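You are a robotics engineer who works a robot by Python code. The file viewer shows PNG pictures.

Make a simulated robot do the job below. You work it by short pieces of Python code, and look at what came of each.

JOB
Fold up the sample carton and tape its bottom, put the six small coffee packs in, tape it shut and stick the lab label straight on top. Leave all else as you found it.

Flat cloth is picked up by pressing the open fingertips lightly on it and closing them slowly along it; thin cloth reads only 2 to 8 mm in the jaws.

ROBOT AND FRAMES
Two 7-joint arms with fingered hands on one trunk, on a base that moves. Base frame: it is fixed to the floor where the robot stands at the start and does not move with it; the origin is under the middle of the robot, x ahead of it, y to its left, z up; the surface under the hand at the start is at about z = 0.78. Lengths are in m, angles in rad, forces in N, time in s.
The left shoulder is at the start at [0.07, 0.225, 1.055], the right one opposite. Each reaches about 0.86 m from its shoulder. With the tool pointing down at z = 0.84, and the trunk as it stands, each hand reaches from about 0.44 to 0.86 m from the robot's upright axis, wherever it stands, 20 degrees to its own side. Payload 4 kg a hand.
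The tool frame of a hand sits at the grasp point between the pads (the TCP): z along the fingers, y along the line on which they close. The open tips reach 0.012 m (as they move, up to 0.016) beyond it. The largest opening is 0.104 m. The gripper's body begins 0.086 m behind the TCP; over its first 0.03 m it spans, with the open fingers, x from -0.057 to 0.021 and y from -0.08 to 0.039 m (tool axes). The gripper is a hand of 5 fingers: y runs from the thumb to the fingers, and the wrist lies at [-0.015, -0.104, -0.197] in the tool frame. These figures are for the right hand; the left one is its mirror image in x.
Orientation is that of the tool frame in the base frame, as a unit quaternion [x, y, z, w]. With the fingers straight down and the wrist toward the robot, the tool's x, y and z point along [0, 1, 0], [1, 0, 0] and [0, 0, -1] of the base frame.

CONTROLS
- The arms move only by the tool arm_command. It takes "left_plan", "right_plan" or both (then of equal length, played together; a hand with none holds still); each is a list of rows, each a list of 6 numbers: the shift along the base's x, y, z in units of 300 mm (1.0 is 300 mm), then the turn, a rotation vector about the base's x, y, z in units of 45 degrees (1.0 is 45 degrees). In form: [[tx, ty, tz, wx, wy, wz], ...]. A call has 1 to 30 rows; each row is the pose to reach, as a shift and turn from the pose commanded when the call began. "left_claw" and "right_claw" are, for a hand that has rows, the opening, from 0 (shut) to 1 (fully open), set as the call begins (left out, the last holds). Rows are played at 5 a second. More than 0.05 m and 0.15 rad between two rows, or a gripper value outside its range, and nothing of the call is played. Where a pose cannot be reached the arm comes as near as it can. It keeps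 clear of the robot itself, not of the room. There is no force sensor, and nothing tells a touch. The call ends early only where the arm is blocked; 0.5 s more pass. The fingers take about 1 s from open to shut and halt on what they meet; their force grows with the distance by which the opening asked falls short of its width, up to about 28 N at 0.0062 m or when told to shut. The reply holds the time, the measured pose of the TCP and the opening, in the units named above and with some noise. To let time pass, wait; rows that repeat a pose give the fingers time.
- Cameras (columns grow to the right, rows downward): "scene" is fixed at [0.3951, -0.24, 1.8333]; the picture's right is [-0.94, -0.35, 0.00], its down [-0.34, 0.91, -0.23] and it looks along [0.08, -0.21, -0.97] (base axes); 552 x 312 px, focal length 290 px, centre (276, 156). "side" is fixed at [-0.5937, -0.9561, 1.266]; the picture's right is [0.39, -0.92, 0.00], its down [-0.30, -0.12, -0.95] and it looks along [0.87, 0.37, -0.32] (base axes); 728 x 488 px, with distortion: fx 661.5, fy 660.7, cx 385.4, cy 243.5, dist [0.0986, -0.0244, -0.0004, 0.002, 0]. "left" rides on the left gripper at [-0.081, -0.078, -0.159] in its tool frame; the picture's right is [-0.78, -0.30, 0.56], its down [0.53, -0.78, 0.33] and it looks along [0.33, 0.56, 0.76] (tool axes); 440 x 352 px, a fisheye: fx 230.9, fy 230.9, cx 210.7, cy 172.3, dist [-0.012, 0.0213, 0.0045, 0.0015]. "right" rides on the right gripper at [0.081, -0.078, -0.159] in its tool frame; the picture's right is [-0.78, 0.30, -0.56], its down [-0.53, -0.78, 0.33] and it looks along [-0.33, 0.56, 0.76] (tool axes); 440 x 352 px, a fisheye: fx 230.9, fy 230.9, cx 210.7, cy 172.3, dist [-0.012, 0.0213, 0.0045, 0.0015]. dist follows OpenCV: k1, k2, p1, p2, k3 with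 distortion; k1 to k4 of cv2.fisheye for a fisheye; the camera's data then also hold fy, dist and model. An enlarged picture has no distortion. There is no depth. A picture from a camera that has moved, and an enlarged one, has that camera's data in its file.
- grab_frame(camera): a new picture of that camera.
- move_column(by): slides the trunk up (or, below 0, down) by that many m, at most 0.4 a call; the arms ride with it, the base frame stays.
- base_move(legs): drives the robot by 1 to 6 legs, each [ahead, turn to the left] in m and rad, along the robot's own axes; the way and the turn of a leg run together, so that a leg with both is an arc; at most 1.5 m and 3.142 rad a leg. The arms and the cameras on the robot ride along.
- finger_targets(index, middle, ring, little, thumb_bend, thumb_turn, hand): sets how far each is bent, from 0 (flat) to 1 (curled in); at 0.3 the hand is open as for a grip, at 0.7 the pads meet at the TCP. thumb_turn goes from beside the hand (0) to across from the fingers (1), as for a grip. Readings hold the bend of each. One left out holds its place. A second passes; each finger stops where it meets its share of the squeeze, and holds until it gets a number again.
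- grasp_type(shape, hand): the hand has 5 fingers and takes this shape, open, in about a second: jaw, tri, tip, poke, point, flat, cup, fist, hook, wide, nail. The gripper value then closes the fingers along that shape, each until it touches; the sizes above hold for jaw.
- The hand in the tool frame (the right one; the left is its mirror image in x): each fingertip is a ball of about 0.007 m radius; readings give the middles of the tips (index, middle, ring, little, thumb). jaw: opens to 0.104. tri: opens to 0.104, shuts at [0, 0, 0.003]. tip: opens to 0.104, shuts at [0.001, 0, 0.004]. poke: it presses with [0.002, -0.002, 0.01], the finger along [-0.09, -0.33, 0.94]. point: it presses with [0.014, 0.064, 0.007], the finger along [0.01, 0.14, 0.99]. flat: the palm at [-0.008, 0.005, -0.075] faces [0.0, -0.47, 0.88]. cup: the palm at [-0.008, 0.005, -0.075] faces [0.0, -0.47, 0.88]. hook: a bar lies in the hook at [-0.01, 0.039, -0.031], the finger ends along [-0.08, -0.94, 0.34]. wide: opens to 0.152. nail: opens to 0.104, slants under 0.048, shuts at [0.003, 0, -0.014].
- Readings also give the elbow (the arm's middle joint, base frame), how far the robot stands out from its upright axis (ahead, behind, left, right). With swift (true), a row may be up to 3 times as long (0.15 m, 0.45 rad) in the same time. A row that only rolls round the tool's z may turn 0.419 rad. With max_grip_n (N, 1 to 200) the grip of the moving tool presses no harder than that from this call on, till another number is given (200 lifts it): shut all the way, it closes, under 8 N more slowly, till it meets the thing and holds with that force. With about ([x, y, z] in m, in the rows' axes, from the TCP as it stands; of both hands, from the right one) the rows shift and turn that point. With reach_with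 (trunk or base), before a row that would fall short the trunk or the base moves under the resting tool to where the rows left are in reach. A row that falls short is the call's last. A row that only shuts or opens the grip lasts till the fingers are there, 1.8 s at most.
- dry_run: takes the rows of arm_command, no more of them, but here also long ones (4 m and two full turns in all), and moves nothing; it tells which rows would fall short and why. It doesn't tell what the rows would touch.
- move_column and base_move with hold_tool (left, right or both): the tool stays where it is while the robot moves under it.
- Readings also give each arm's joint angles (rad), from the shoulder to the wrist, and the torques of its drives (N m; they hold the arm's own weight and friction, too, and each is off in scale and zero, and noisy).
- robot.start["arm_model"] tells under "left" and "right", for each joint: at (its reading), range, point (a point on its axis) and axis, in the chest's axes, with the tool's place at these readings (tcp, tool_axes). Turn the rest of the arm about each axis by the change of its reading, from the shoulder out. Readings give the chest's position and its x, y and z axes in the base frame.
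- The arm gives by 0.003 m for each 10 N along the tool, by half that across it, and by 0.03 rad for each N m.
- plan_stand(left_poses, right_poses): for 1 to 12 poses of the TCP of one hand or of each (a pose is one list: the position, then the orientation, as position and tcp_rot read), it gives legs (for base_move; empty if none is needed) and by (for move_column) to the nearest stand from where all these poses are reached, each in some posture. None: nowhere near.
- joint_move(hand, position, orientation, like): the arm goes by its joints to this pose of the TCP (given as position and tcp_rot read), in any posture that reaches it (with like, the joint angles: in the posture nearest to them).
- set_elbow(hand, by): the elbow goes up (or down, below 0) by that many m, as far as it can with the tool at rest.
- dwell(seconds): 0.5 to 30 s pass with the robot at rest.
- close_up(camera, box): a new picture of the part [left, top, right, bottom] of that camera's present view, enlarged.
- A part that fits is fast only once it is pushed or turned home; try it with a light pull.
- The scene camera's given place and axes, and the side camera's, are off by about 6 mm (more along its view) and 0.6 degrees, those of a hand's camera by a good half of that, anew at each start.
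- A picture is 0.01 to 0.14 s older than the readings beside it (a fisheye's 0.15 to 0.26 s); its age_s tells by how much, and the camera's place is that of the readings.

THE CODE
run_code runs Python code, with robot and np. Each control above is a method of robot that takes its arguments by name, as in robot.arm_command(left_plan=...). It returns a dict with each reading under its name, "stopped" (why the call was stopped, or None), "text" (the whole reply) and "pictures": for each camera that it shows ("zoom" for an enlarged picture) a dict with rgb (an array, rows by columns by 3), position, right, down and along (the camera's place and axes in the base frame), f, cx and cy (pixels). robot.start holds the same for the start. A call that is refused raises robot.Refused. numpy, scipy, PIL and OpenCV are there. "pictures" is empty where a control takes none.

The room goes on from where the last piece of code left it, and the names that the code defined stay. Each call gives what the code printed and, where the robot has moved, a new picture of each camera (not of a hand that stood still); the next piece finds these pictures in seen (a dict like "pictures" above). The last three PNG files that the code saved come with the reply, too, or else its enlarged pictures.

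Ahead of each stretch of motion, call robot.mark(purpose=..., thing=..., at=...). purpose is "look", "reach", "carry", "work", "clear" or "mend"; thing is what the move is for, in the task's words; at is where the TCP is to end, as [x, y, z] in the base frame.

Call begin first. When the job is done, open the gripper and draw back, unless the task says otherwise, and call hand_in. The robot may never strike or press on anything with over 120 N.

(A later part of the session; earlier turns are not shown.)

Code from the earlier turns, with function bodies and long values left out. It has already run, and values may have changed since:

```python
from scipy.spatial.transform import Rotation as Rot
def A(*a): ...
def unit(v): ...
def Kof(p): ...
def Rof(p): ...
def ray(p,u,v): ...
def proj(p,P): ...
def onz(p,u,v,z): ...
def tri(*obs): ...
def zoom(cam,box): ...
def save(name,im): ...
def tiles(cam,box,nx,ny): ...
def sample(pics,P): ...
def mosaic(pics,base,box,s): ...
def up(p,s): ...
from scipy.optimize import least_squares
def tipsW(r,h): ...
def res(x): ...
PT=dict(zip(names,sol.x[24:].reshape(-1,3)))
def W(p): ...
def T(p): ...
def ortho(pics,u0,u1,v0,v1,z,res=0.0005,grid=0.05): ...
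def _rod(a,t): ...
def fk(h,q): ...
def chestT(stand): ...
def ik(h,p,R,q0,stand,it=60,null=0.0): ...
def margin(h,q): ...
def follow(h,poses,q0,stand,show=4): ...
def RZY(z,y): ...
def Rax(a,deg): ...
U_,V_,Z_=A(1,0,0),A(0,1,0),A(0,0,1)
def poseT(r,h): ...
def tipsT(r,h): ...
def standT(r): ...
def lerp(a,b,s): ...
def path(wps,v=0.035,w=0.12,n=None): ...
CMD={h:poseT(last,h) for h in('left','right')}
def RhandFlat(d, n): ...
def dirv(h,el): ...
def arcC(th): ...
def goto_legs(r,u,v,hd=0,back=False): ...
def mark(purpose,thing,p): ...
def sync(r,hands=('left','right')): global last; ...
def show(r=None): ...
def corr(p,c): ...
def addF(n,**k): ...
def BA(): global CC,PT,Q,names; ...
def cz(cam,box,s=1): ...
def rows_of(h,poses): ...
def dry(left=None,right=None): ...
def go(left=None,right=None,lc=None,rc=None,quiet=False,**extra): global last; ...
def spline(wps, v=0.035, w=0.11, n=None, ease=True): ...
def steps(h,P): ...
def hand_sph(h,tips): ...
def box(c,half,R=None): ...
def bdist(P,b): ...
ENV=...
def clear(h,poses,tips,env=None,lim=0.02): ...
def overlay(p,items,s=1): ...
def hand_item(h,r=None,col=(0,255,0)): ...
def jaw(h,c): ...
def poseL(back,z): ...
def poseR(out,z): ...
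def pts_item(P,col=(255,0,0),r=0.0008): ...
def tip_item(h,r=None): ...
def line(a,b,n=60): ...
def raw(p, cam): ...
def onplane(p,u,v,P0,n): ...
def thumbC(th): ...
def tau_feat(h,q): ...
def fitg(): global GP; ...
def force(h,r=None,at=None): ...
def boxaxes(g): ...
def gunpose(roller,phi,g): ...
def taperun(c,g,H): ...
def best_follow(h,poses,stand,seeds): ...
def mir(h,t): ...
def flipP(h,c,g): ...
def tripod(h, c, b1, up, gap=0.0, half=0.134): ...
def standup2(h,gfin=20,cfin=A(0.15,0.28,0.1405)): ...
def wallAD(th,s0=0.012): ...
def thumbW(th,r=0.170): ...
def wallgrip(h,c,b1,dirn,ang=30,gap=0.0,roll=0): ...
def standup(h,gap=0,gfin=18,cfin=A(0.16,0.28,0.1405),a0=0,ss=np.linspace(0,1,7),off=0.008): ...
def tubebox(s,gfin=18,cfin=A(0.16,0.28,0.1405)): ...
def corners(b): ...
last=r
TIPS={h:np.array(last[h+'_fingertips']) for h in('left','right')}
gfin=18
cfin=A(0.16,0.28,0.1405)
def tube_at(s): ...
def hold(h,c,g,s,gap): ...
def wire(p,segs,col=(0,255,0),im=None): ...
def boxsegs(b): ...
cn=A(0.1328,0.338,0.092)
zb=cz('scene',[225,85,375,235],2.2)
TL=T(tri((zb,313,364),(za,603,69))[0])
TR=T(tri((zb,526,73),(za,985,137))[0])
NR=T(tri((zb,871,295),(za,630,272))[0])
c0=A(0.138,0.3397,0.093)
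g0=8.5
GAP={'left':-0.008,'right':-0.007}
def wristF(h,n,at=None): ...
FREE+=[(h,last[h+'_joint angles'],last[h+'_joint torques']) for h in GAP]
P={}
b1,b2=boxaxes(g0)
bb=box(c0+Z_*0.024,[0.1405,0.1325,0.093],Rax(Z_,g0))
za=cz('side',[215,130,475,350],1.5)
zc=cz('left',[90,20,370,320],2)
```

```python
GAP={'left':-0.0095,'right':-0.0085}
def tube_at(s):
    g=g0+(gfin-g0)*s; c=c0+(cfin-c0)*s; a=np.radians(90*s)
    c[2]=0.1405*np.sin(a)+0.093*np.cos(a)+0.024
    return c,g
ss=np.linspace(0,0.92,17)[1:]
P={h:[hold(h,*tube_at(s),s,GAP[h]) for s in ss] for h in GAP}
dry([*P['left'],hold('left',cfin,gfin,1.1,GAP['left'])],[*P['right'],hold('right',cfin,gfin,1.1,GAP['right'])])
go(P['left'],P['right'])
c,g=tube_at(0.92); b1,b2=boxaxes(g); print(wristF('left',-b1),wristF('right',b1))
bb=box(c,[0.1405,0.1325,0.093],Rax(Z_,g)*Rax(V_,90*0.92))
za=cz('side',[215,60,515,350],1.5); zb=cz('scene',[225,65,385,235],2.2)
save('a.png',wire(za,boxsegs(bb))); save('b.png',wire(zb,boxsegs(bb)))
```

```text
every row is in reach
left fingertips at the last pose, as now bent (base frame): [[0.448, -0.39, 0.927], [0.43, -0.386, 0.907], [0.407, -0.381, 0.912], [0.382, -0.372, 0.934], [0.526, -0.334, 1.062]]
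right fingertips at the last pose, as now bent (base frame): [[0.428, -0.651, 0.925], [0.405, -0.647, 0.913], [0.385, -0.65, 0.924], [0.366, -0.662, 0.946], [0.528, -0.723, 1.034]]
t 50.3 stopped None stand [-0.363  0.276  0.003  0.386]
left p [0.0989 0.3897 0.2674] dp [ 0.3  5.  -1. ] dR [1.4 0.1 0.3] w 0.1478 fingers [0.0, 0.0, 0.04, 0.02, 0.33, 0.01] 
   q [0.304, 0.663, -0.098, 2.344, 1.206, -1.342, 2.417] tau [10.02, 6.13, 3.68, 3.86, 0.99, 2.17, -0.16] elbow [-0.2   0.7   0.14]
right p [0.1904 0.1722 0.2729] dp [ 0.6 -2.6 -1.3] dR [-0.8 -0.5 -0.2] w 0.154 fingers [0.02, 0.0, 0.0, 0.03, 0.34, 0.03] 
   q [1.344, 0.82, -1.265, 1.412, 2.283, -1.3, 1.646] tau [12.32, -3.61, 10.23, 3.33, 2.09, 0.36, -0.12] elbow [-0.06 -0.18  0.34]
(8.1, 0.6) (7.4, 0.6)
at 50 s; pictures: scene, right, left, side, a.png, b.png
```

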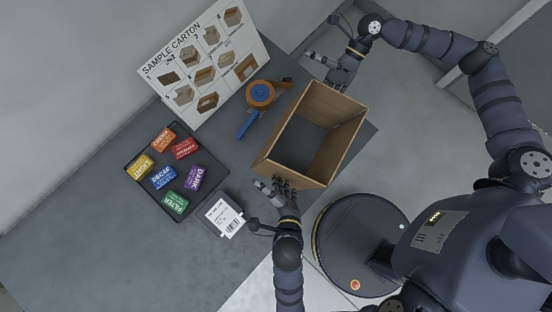

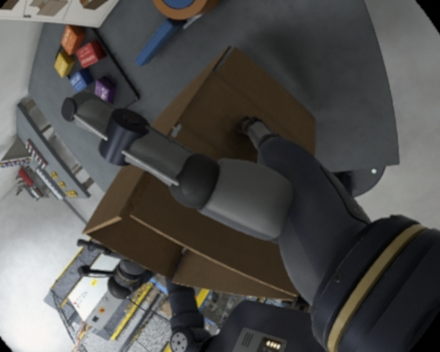

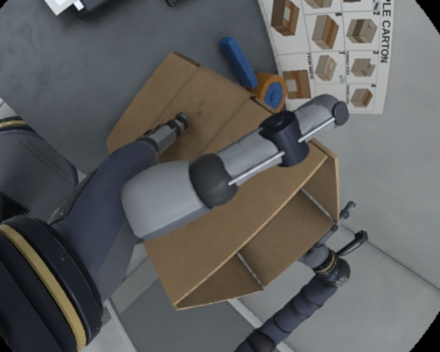

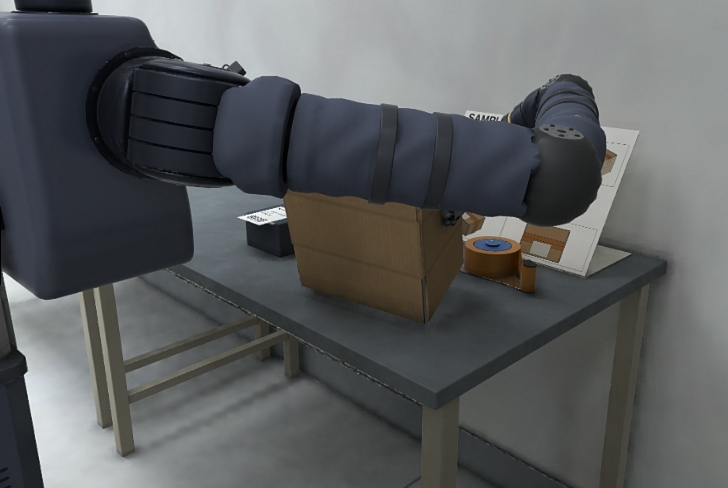

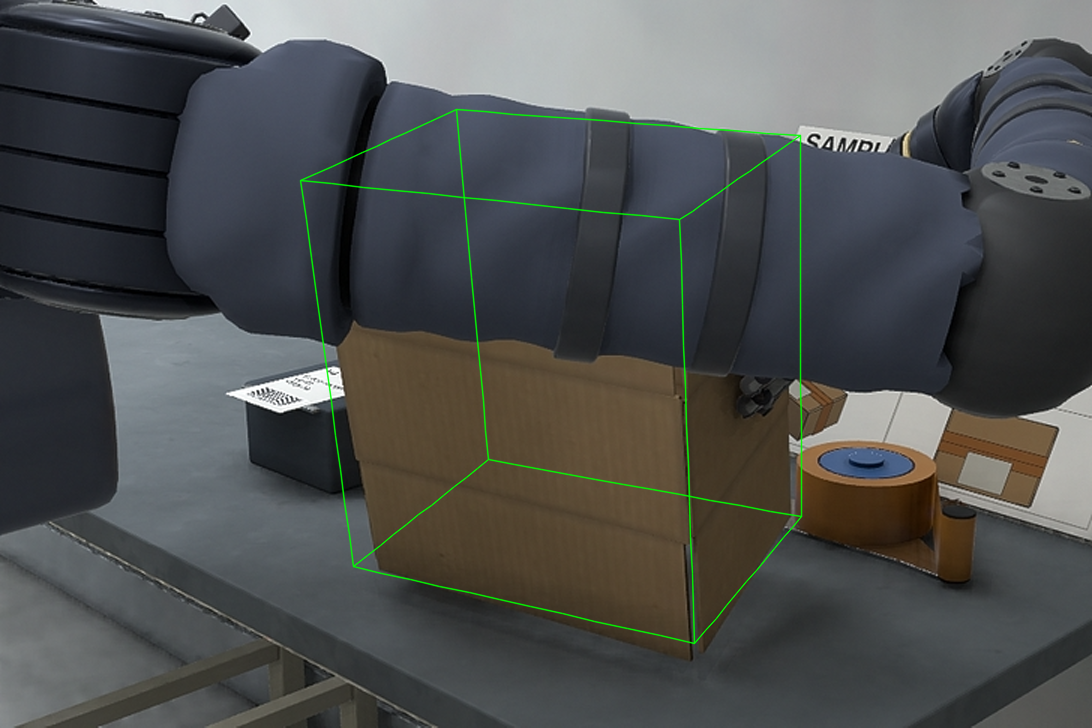

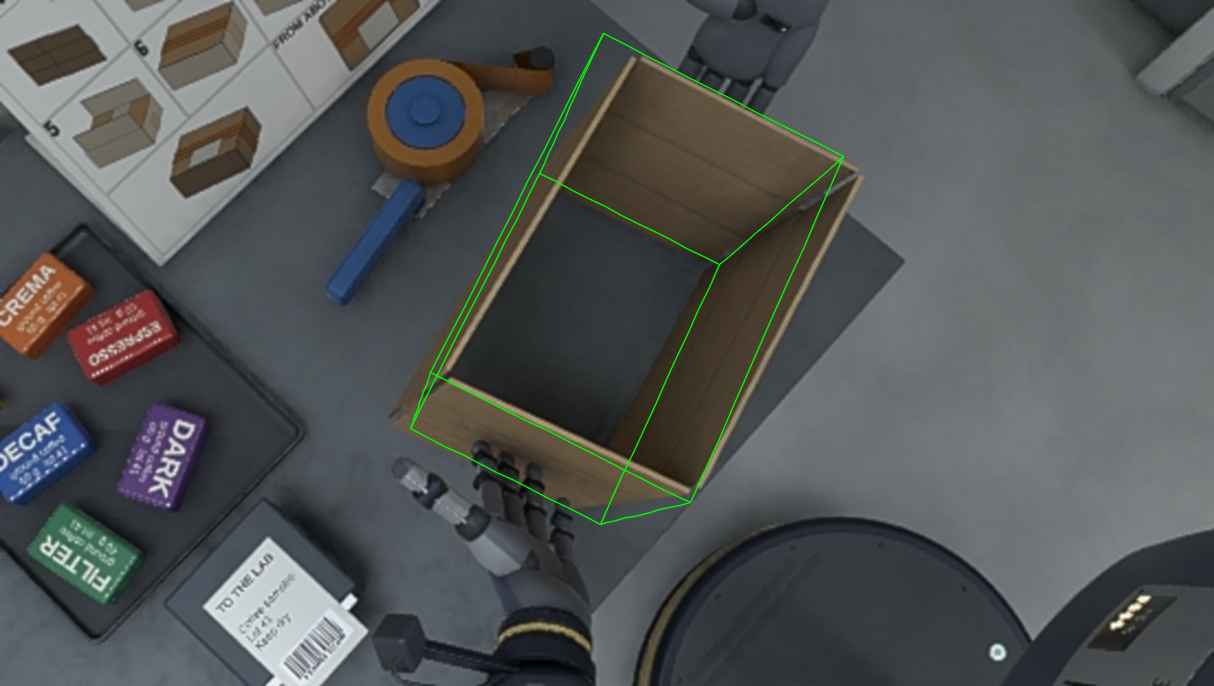

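```python
def fitbox(obs,c,R,rack=0.0,fix=None):
    # obs: (picture,(u,v),body point [far,left,up])
    def pts(x):
        Rr_=Rot.from_rotvec(x[3:6])*R; out=[]
        for p,uv,B in obs:
            B=np.array(B,float); out.append(c+x[:3]+Rr_.apply([B[0]*np.cos(x[6]),B[1]+B[0]*np.sin(x[6]),B[2]]))
        return np.array(out),Rr_
    def res(x):
        P,_=pts(x); o=[]
        for (p,uv,B),X in zip(obs,P):
            Xw=W(X); dz=(Xw-p['position'])@p['along']; o+=list((proj(p,Xw)[0]-uv)*dz/p['f']/0.002)
        o.append(x[6]/0.2)
        if fix=='table': o+=[x[2]/0.001,x[3]/0.003,x[4]/0.003]
        return np.array(o)
    s=least_squares(res,np.r_[np.zeros(6),rack],loss='soft_l1',x_scale=0.01); _,Rr_=pts(s.x)
    print('centre',c+s.x[:3],'yaw,pitch,roll',Rr_.as_euler('ZYX',degrees=True).round(1),'rack %.1f'%np.degrees(s.x[6]),'res mm',(s.fun[:2*len(obs)]*2).round(1))
    return c+s.x[:3],Rr_,s.x[6]
hw,hl,ht=0.090,0.130,0.1405
obs=[(zb,(860,173),(-hw,-hl,ht)),(zb,(637,57),(hw,-hl,ht)),(zb,(448,377),(hw,hl,ht)),(zb,(694,493),(-hw,hl,ht)),(zb,(392,417),(hw,hl,-ht)),
(za,(692,660),(-hw,-hl,-ht)),(za,(381,570),(-hw,hl-0.003,-ht)),(za,(686,542),(-hw,-hl,-0.0515)),(za,(681,399),(-hw,-hl,0.0515)),(za,(358,460),(-hw,hl,-0.0515))]
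cb,Rb,rk=fitbox(obs,c,Rax(Z_,g)*Rax(V_,-7)); print(c,g)
```

```text
centre [0.157  0.284  0.1694] yaw,pitch,roll [ 13.2 -12.3   1.7] rack 5.6 res mm [ 0.4  1.7 -0.5 -0.9 -0.8 -1.5  0.1  1.3  1.2  3.8  2.8 -0.3  0.2 -2.3  1.5  1.8 -1.5  0.1  0.3  0. ]
[0.1582 0.2848 0.175 ] 17.240000000000002
at 50 s; pictures: none, as the robot has not moved
```

```python
sF=1.057
seq=[(0.96,0.171),(1.0,0.166),(1.035,0.160),(sF,0.154),(sF,0.149),(sF,0.145),(sF,0.143)]
P={h:[hold(h,A(0.16,0.281,z),gfin,s,GAP[h]) for s,z in seq] for h in GAP}
go(P['left'],P['right'],quiet=True)
mark('clear','sample carton',hold('right',cfin,gfin,sF,0.015)[0])
P={h:[hold(h,A(0.16,0.281,z),gfin,sF,x) for x,z in((-0.003,0.143),(0.004,0.143),(0.012,0.148),(0.018,0.16))] for h in GAP}
go(P['left'],P['right'])
za=cz('side',[215,60,515,350],1.5); zb=cz('scene',[225,65,385,235],2.2)
save('a.png',za['rgb']); save('b.png',zb['rgb'])
```

```text
t 56.2 stopped None stand [-0.364  0.276  0.003  0.386]
left p [0.1117 0.4146 0.2581] dp [1.6 1.9 1.1] dR [-0.1 -0.  -0. ] w 0.1487 fingers [0.04, 0.0, 0.03, 0.02, 0.33, 0.02] 
   q [0.314, 0.686, -0.044, 2.22, 1.391, -1.398, 2.459] tau [8.79, 8.72, 4.98, 3.57, 0.25, 0.87, -0.11] elbow [-0.2   0.71  0.15]
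right p [0.2183 0.1529 0.257 ] dp [-3.1  0.1 -0.4] dR [ 0.1 -0.  -0.1] w 0.149 fingers [0.04, 0.0, 0.03, 0.03, 0.34, 0.03] 
   q [1.374, 0.677, -1.288, 1.089, 2.318, -1.552, 1.669] tau [13.43, 1.97, 9.01, 0.83, 0.94, 0.07, -0.06] elbow [-0.03 -0.14  0.34]
at 56 s; pictures: scene, right, left, side, a.png, b.png
```

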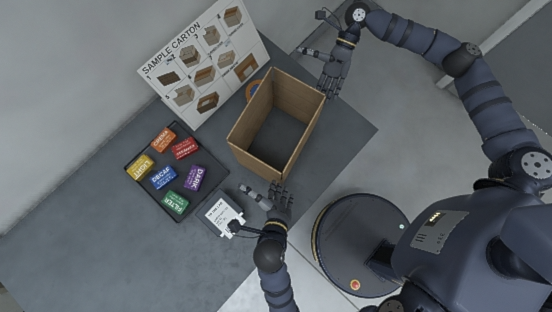

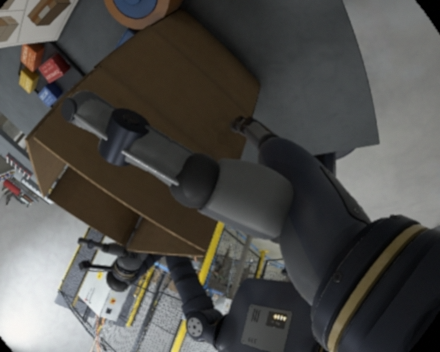

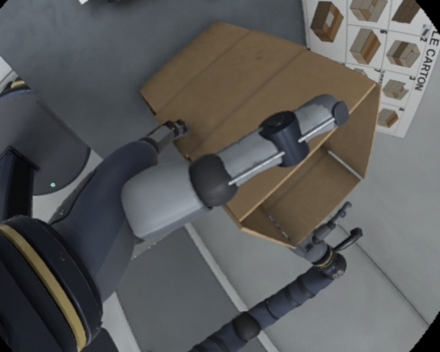

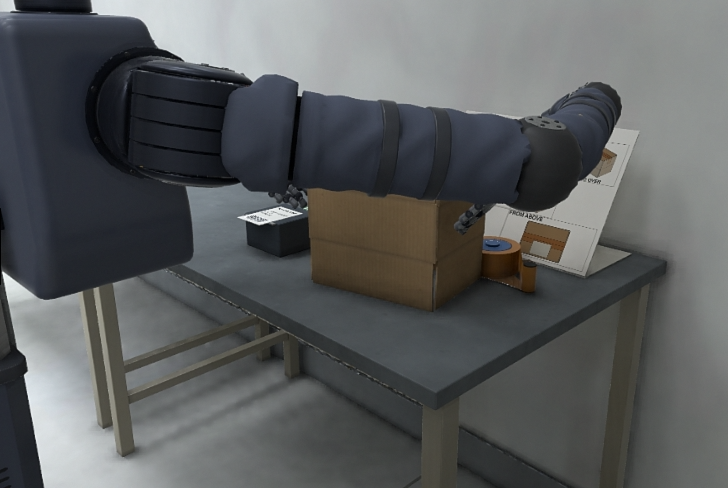

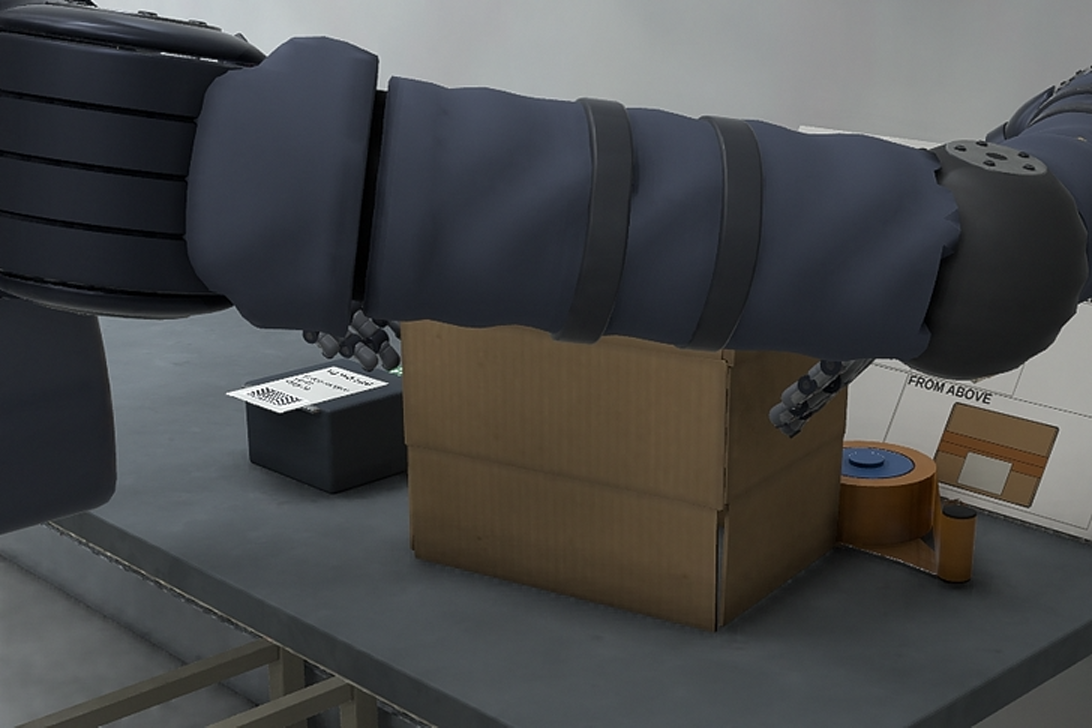

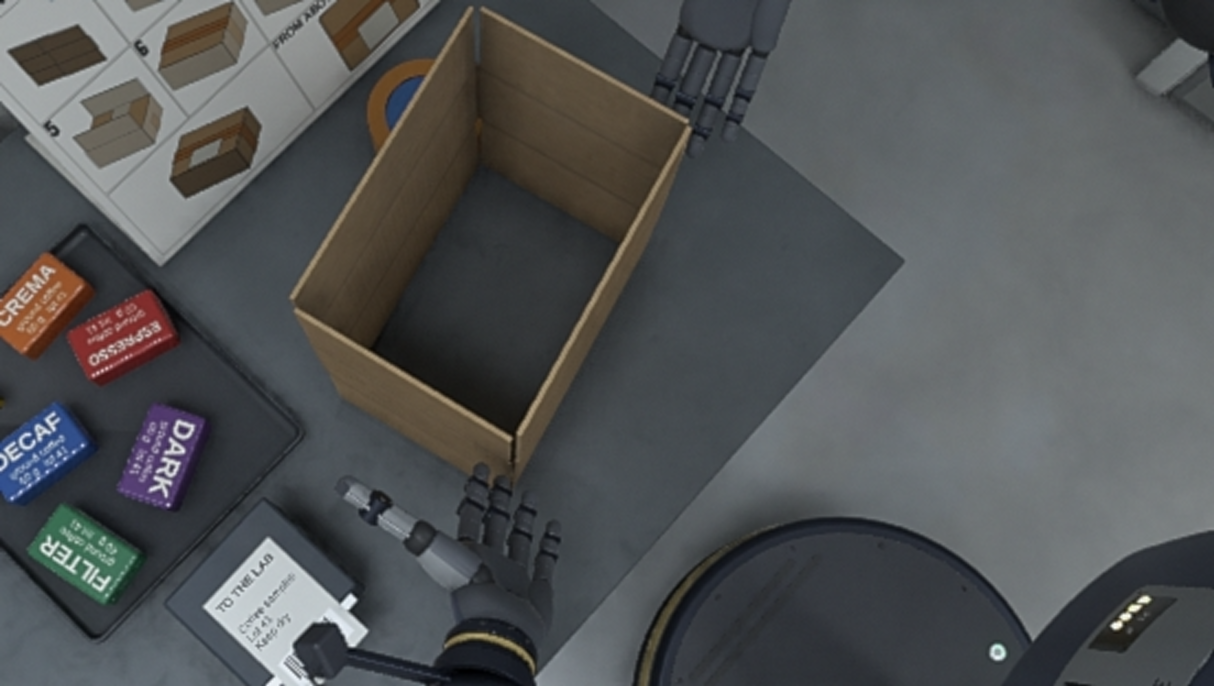

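```python
obs=[(zb,(689,124),(-hw,-hl,ht)),(zb,(478,8),(hw,-hl,ht)),(zb,(294,303),(hw,hl,ht)),(zb,(515,434),(-hw,hl,ht)),(zb,(342,398),(hw,hl,-ht)),(zb,(481,165),(hw,-hl,-ht)),
(za,(717,631),(-hw,-hl,-ht)),(za,(415,556),(-hw,hl-0.003,-ht)),(za,(722,510),(-hw,-hl,-0.0515)),(za,(727,361),(-hw,-hl,0.0515)),(za,(407,445),(-hw,hl,-0.0515)),(za,(838,546),(hw,-hl,-ht))]
cb,Rb,rk=fitbox(obs,A(0.23,0.29,0.1405),Rax(Z_,18),fix='table')
print(proj(za,PT['hub']),proj(za,PT['roller']),corners(box(cb,[hw,hl,ht],Rb))[:,:2].max(0))
```

```text
centre [0.2452 0.3135 0.1407] yaw,pitch,roll [14.   0.1  0.1] rack -2.4 res mm [ 1.8  0.7 -1.  -0.9 -1.4  1.   1.   3.5  0.2 -5.1 -1.1 -2.5  0.9  1.  -0.2  0.1  0.   0.2 -0.2 -0.2  0.5 -0.8 -2.9  2.2]
[[866.1413 457.8392]] [[958.7865 511.3829]] [0.3641 0.4615]
at 56 s; pictures: none, as the robot has not moved
```

```python
FREE+=[(h,last[h+'_joint angles'],last[h+'_joint torques']) for h in GAP]; fitg()
def wg(h,c,g,z,gap,el=None):
    b1,b2=boxaxes(g); el=el or {'left':62,'right':70}[h]
    return wallgrip(h,A(c[0],c[1],z),b1,dirv(b2,-el),gap=gap)
c1=A(0.15,0.275,0); g1=20; ga=15.2
P={}
for h in GAP:
    pre=wg(h,cb,ga,0.118,0.012)
    P[h]=spline([CMD[h],pre],n=6)+[wg(h,cb,ga,0.115,x) for x in(0.003,-0.002,-0.0045)]
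    for s in(0.06,0.2,0.4,0.6,0.8,0.94,1.0): P[h].append(wg(h,cb+(c1-cb)*s,ga+(g1-ga)*s,0.115,-0.0045))
    P[h]+=[wg(h,c1,g1,0.115,-0.0045),wg(h,c1,g1,0.115,0.003),wg(h,c1,g1,0.125,0.012),wg(h,c1,g1,0.16,0.016),wg(h,c1,g1,0.2,0.016),wg(h,c1,g1,0.235,0.015),wg(h,c1,g1,0.255,0.013)]
    print(steps(h,P[h])); clear(h,P[h][:6],TIPS[h],{**ENV,'tube':box(cb,[0.0915,0.1325,ht],Rax(Z_,14))})
dry(P['left'],P['right'])
```

```text
(np.float64(0.04), 0.047)
left clearance {('tube', 'f0'): (0.0092, 0), ('tube', 'f1'): (0.0081, 0), ('tube', 'f2'): (0.0083, 1)}
(np.float64(0.04), 0.071)
right clearance {('tube', 'f0'): (0.0123, 5), ('tube', 'f1'): (0.0119, 5), ('tube', 'f2'): (0.0128, 5)}
every row is in reach
left fingertips at the last pose, as now bent (base frame): [[0.422, -0.368, 1.05], [0.41, -0.368, 1.027], [0.384, -0.365, 1.028], [0.357, -0.351, 1.035], [0.455, -0.306, 1.198]]
right fingertips at the last pose, as now bent (base frame): [[0.409, -0.674, 1.049], [0.395, -0.672, 1.028], [0.37, -0.672, 1.032], [0.344, -0.685, 1.044], [0.458, -0.738, 1.191]]
at 56 s; pictures: scene, side
```

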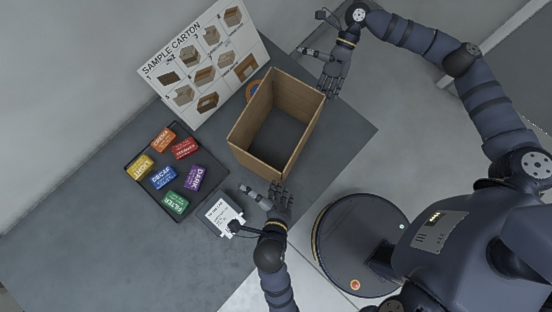

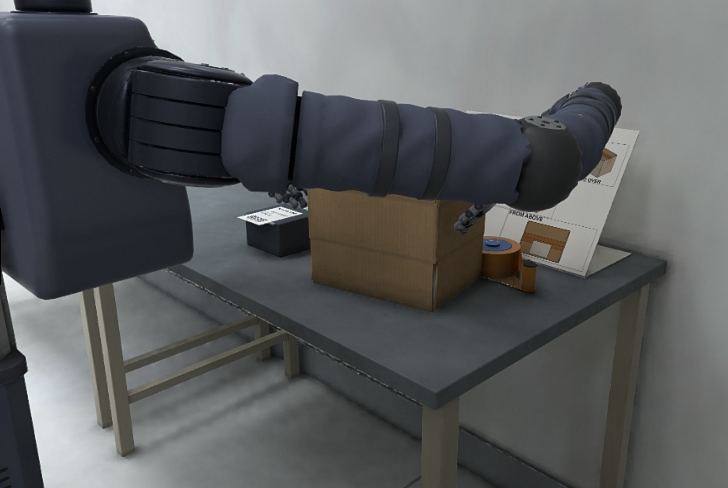

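```python
ga=13.2
P={}
for h in GAP:
    pre=wg(h,cb,ga,0.118,0.012)
    P[h]=spline([CMD[h],pre],n=6)+[wg(h,cb,ga,0.115,x) for x in(0.003,-0.002,-0.0045)]
    for s in(0.06,0.2,0.4,0.6,0.8,0.94,1.0): P[h].append(wg(h,cb+(c1-cb)*s,ga+(g1-ga)*s,0.115,-0.0045))
    P[h]+=[wg(h,c1,g1,0.115,-0.0045),wg(h,c1,g1,0.115,0.003),wg(h,c1,g1,0.125,0.012),wg(h,c1,g1,0.16,0.016),wg(h,c1,g1,0.2,0.016),wg(h,c1,g1,0.235,0.015),wg(h,c1,g1,0.255,0.013)]
mark('mend','sample carton',P['right'][15][0])
go(P['left'],P['right'])
za=cz('side',[215,60,515,350],1.5); zb=cz('scene',[225,65,385,235],2.2)
bb=box(c1+Z_*ht,[hw,hl,ht],Rax(Z_,g1))
save('a.png',wire(za,boxsegs(bb))); save('b.png',wire(zb,boxsegs(bb)))
```

```text
t 61.3 stopped None stand [-0.364  0.276  0.003  0.387]
left p [0.0697 0.3932 0.3458] dp [ 0.4  3.2 -1. ] dR [-0.  -0.  -0.1] w 0.149 fingers [0.04, 0.0, 0.03, 0.02, 0.33, 0.02] 
   q [0.504, 0.7, -0.035, 2.47, 1.304, -1.492, 2.683] tau [8.73, 6.85, 4.27, 1.28, -0.27, 1.14, -0.15] elbow [-0.15  0.71  0.17]
right p [0.1728 0.1391 0.3521] dp [-1.4 -0.1  1.3] dR [-0.1 -0.1 -0. ] w 0.149 fingers [0.04, 0.0, 0.03, 0.03, 0.34, 0.03] 
   q [1.408, 0.901, -1.155, 1.452, 2.334, -1.396, 1.604] tau [11.55, 1.36, 10.18, 0.71, 0.87, 0.29, -0.1] elbow [-0.08 -0.2   0.36]
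at 61 s; pictures: scene, right, left, side, a.png, b.png
```

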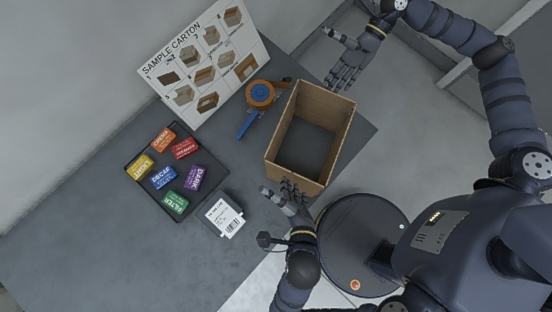

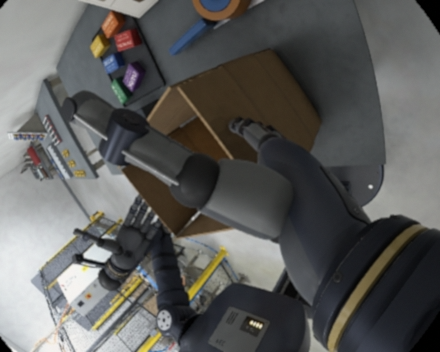

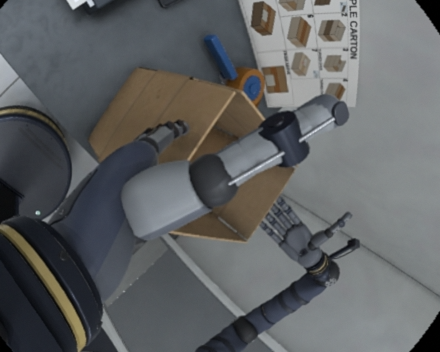

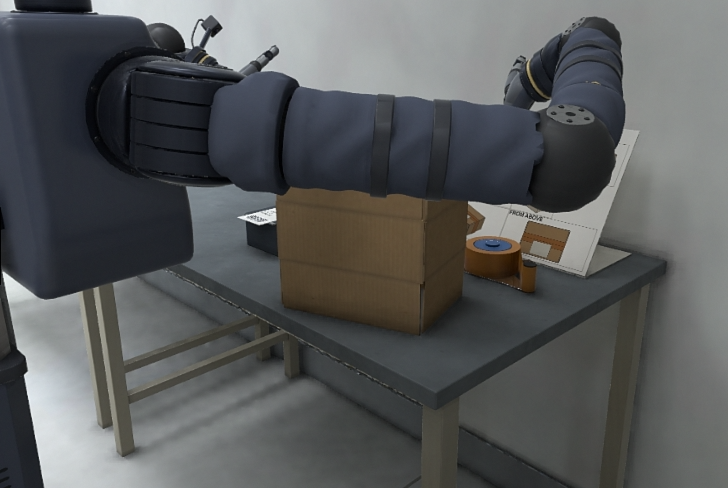

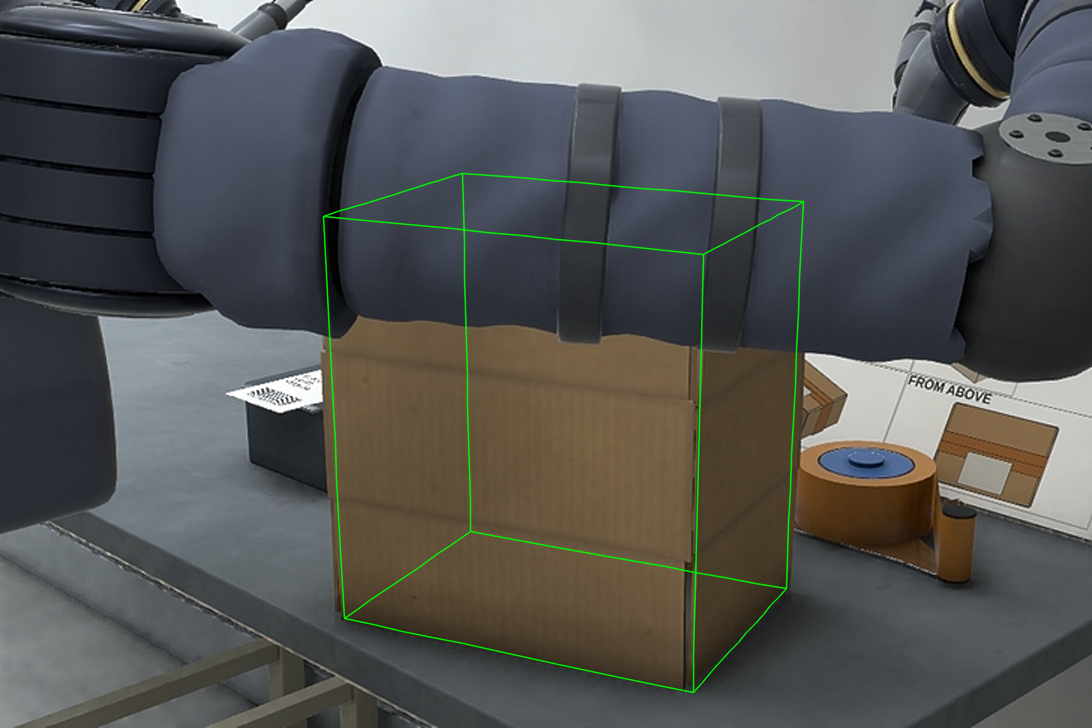

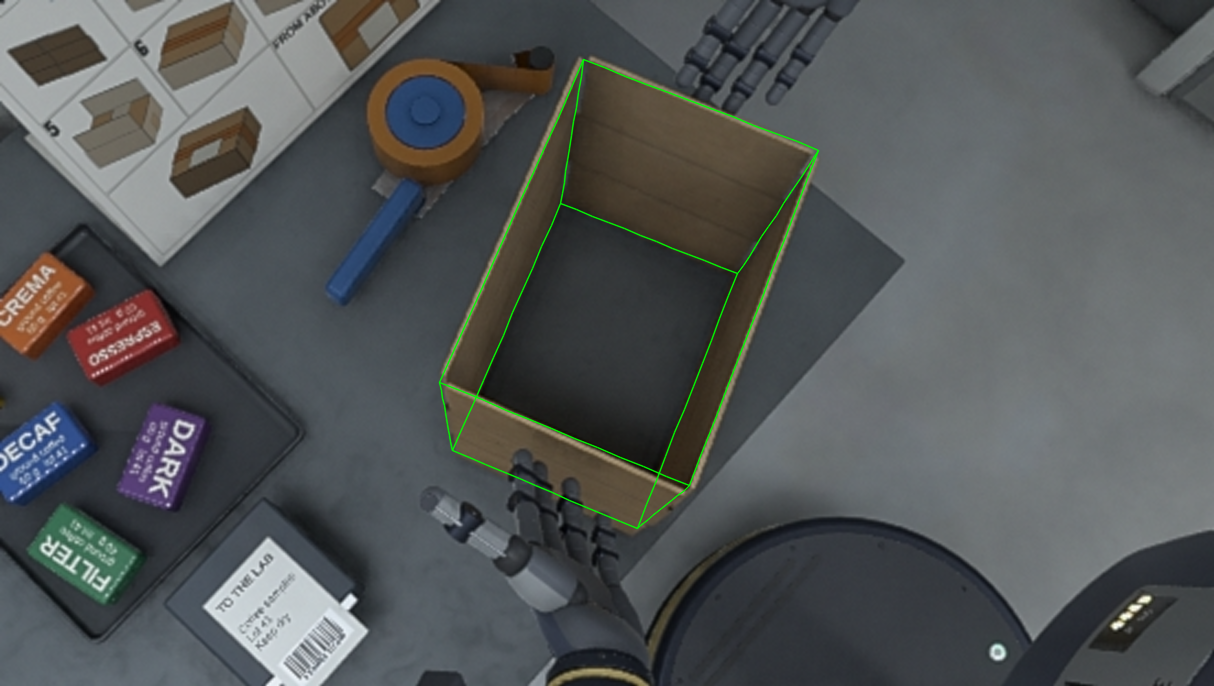

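```python
FL=0.089
def carton(c,g,zh,aS=(0,0),aLg=(0,0)):
    b1,b2=boxaxes(g); c=A(c[0],c[1],0); R=Rax(Z_,g); E={'body':None}
    E={}
    for nm,n,hf,ln,a in(('L',b1,0.1305,0.086,aS[0]),('R',-b1,0.1305,0.086,aS[1]),('N',-b2,0.090,0.127,aLg[0]),('F',b2,0.090,0.127,aLg[1])):
        t=np.cross(Z_,n); E['wall'+nm]=box(c+n*hf+Z_*zh/2,[0.0015,ln+0.004,zh/2],Rot.from_matrix(np.array([n,t,Z_]).T))
        d=Z_*np.cos(np.radians(a))-n*np.sin(np.radians(a))
        E['flap'+nm]=box(c+n*hf+Z_*zh+d*FL/2,[0.0015,ln,FL/2],Rot.from_matrix(np.array([np.cross(t,d),t,d]).T))
    return E
c1=A(0.149,0.277,0); ZH=0.192
def shortpose(h,al,el,ang,r=0.066,off=0.02,c=None,g=None,zh=None,gap=0):
    c=c1 if c is None else c; g=g1 if g is None else g; zh=zh or ZH
    b1,b2=boxaxes(g); n=b1 if h=='right' else -b1; a=np.radians(al)
    fd=Z_*np.cos(a)+n*np.sin(a); fn=-n*np.cos(a)+Z_*np.sin(a)
    an=np.radians(ang); d=dirv(b2,-el)*np.cos(an)+n*np.sin(an); R=RhandFlat(d,n)
    t=R.apply(TIPS[h][:3]); k=np.argmin(t@fn); m=t[1]+fn*((t[k]-t[1])@fn)
    return (A(c[0],c[1],zh)-n*0.1305+b2*off+fd*r+fn*(0.0085+gap)-m,R)
als=[0,10,22,35,48,61,74,87,100,112,123,131,136]
def foldS(h,el0,el1,ang1):
    return [shortpose(h,a,np.interp(a,[0,110],[el0,el1]),np.interp(a,[0,120],[30,ang1])) for a in als]
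for h,el0,el1 in(('left',62,74),('right',70,80)):
    P[h]=foldS(h,el0,el1,24)
    for a,ps in zip(als,P[h]):
        if a in(48,100,123,136): print(a,end=' '); clear(h,[ps],TIPS[h],carton(c1,g1,ZH,(a,a)),0.012)
dry(P['left'],P['right'])
```

```text
48 left clearance {('flapL', 'f1'): (-0.0, 0), ('flapL', 'f2'): (0.0015, 0)}
100 left clearance {('flapL', 'f1'): (-0.0, 0), ('flapL', 'f2'): (0.0042, 0)}
123 left clearance {('flapL', 'f1'): (0.0, 0), ('flapL', 'f2'): (0.0041, 0), ('flapL', 'f3'): (0.0107, 0)}
136 left clearance {('wallL', 'f1'): (0.0113, 0), ('wallL', 'f2'): (0.0108, 0), ('wallL', 'f3'): (0.0089, 0), ('flapL', 'f0'): (0.0087, 0), ('flapL', 'f1'): (0.0, 0), ('flapL', 'f2'): (0.0013, 0), ('flapL', 'f3'): (0.0041, 0)}
48 right clearance {('flapR', 'f1'): (-0.0, 0), ('flapR', 'f2'): (0.0034, 0)}
100 right clearance {('flapR', 'f1'): (-0.0, 0), ('flapR', 'f2'): (0.0064, 0)}
123 right clearance {('flapR', 'f1'): (0.0, 0), ('flapR', 'f2'): (0.006, 0)}
136 right clearance {('wallR', 'f1'): (0.0111, 0), ('wallR', 'f2'): (0.0119, 0), ('wallR', 'f3'): (0.0087, 0), ('flapR', 'f0'): (0.007, 0), ('flapR', 'f1'): (0.0, 0), ('flapR', 'f2'): (0.0035, 0), ('flapR', 'f3'): (0.0066, 0)}
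every row is in reach
left fingertips at the last pose, as now bent (base frame): [[0.439, -0.443, 0.95], [0.423, -0.44, 0.931], [0.399, -0.439, 0.935], [0.372, -0.427, 0.95], [0.501, -0.394, 1.094]]
right fingertips at the last pose, as now bent (base frame): [[0.433, -0.597, 0.949], [0.414, -0.597, 0.931], [0.391, -0.596, 0.939], [0.367, -0.607, 0.957], [0.505, -0.65, 1.086]]
at 61 s; pictures: scene, side
```

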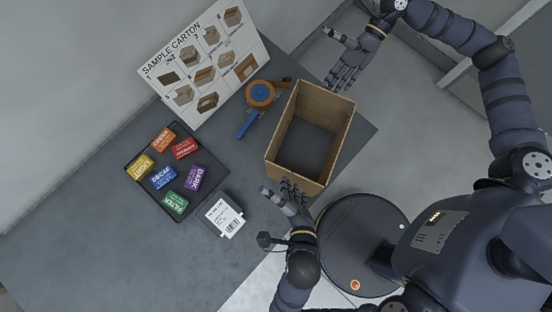

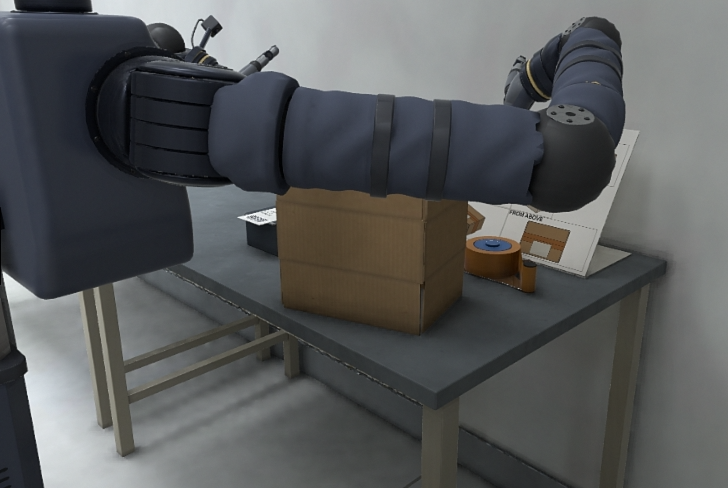

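```python
mark('work','short flaps of the carton bottom',P['right'][-1][0])
go(P['left'][:9],P['right'][:9])
print(force('left',at=tipsT(last,'left')[1])[0],force('right',at=tipsT(last,'right')[1])[0])
za=cz('side',[215,60,515,350],1.5); zb=cz('scene',[245,65,385,215],2.2)
segs=sum([boxsegs(b) for k,b in carton(c1,g1,ZH,(100,100)).items() if k in('flapL','flapR')],[])
save('a.png',za['rgb']); save('b.png',wire(zb,segs))
```

```text
t 63.6 stopped None stand [-0.366  0.276  0.003  0.384]
left p [0.1387 0.3142 0.2933] dp [3.  1.7 1. ] dR [ 0.4 -0.3 -0.1] w 0.149 fingers [0.04, 0.0, 0.03, 0.02, 0.33, 0.02] 
   q [0.703, 0.499, -0.424, 2.213, 1.073, -1.52, 2.808] tau [10.99, 5.11, 3.05, 1.83, 0.21, 0.29, 0.0] elbow [-0.09  0.65  0.17]
right p [0.171  0.2463 0.2955] dp [-1.5  1.4  2. ] dR [ 0.  -0.3 -0.1] w 0.149 fingers [0.04, 0.0, 0.03, 0.03, 0.34, 0.03] 
   q [1.457, 0.707, -1.33, 1.501, 2.218, -1.237, 1.841] tau [11.73, 0.89, 8.18, 0.83, 0.42, 0.19, 0.08] elbow [-0.03 -0.15  0.36]
[ 0.1 -0.8 -4.2] [-0.5  1.8 -4.4]
at 64 s; pictures: scene, right, left, side, a.png, b.png
```

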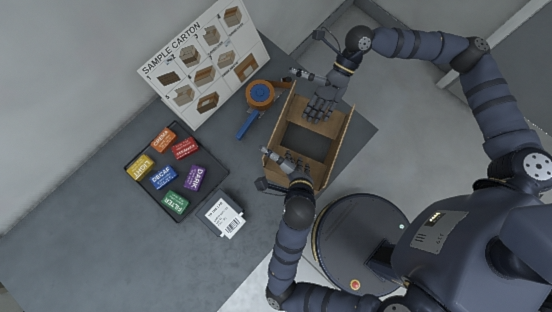

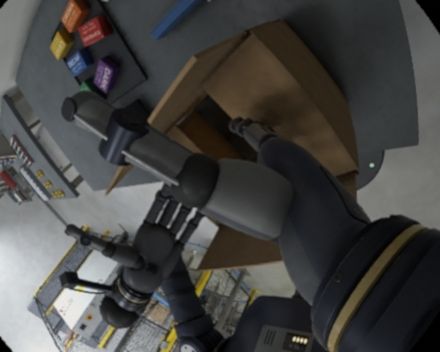

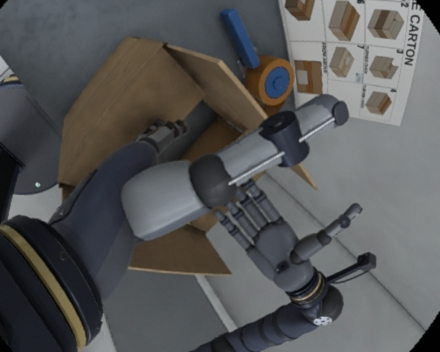

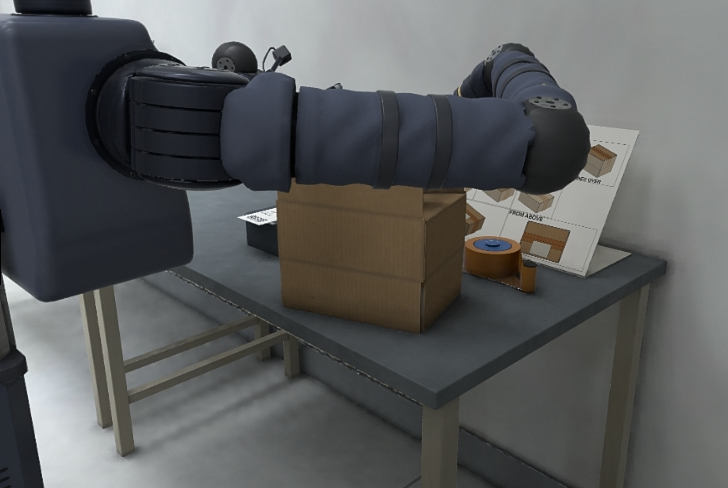

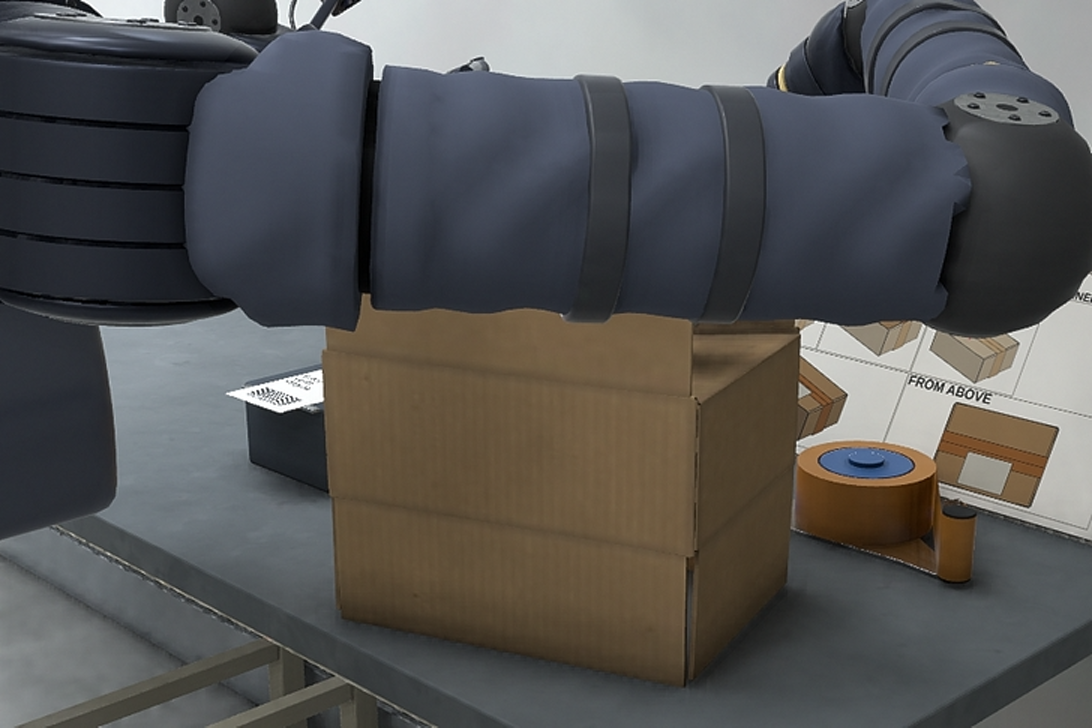

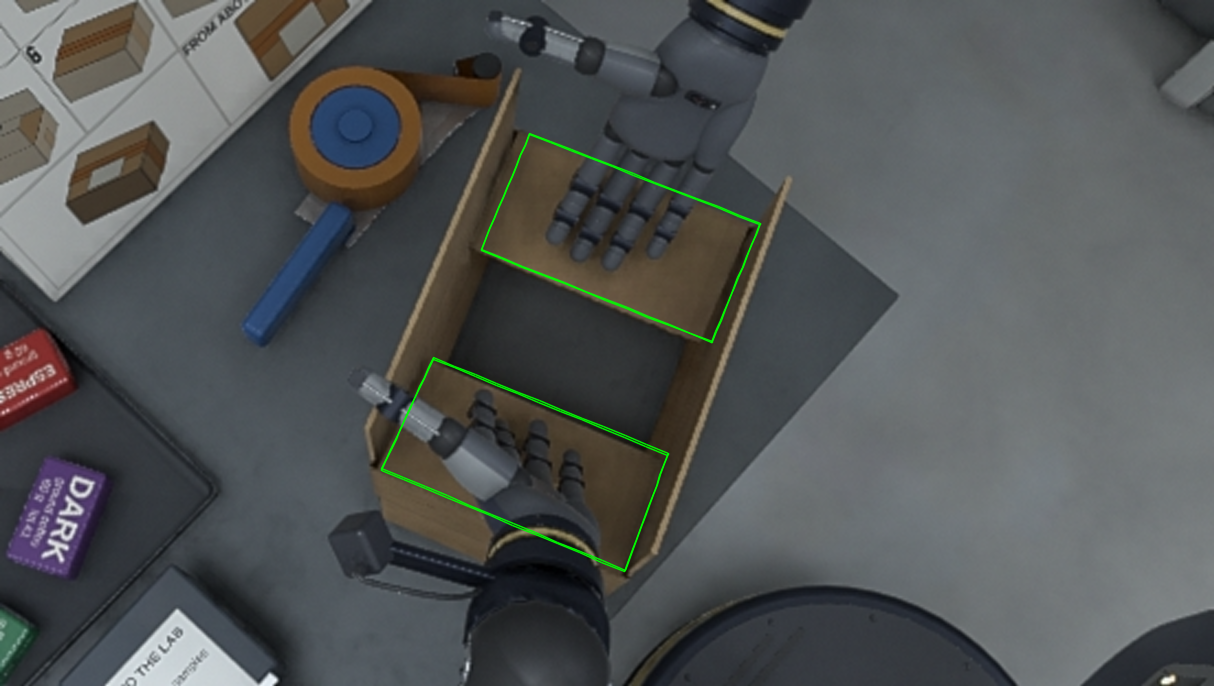

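```python
go(P['left'][9:11],P['right'][9:11],quiet=True)
dz=[(poseT(last,h)[0]-CMD[h][0])[2] for h in GAP]; print(dz,force('left',at=tipsT(last,'left')[1])[0],force('right',at=tipsT(last,'right')[1])[0])
if max(dz)<0.0045:
    back={h:[shortpose(h,a,e,24,gap=gp) for a,gp in((128,0),(116,0),(102,0.001),(88,0.003),(78,0.008))] for h,e in(('left',74),('right',80))}
    go(P['left'][11:]+[P['left'][-1]]+back['left'],P['right'][11:]+[P['right'][-1]]+back['right'])
za=cz('side',[345,170,485,270],1.5); zb=cz('scene',[245,65,385,215],2.2); zc=cz('right',[100,0,380,280],2.5)
segs=sum([boxsegs(b) for k,b in carton(c1,g1,ZH,(90,90)).items() if k in('flapL','flapR')],[])
save('a.png',wire(za,segs)); save('b.png',wire(zb,segs)); save('c.png',wire(zc,segs))
```

```text
[np.float64(-0.0008425216195323548), np.float64(0.002578671262276011)] [-0.9  2.2 -1.8] [ 0.6  0.2 -5.4]
t 67.4 stopped None stand [-0.363  0.276  0.003  0.387]
left p [0.1375 0.317  0.3241] dp [ 1.   0.4 -1. ] dR [ 0.1  0.1 -0.1] w 0.149 fingers [0.04, 0.0, 0.0, 0.02, 0.33, 0.02] 
   q [0.798, 0.482, -0.403, 2.196, 1.136, -1.607, 2.868] tau [12.79, 4.51, 4.67, 2.06, -0.27, 1.02, -0.1] elbow [-0.07  0.65  0.19]
right p [0.1735 0.2428 0.3264] dp [-1.9  0.6  0.3] dR [ 0.  -0.1  0.1] w 0.149 fingers [0.04, 0.0, 0.03, 0.03, 0.34, 0.03] 
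   q [1.518, 0.693, -1.319, 1.47, 2.236, -1.3, 1.887] tau [13.02, -0.21, 10.94, -0.17, 0.61, 0.33, -0.01] elbow [-0.03 -0.14  0.38]
at 67 s; pictures: scene, right, left, side, a.png, b.png, c.png
```

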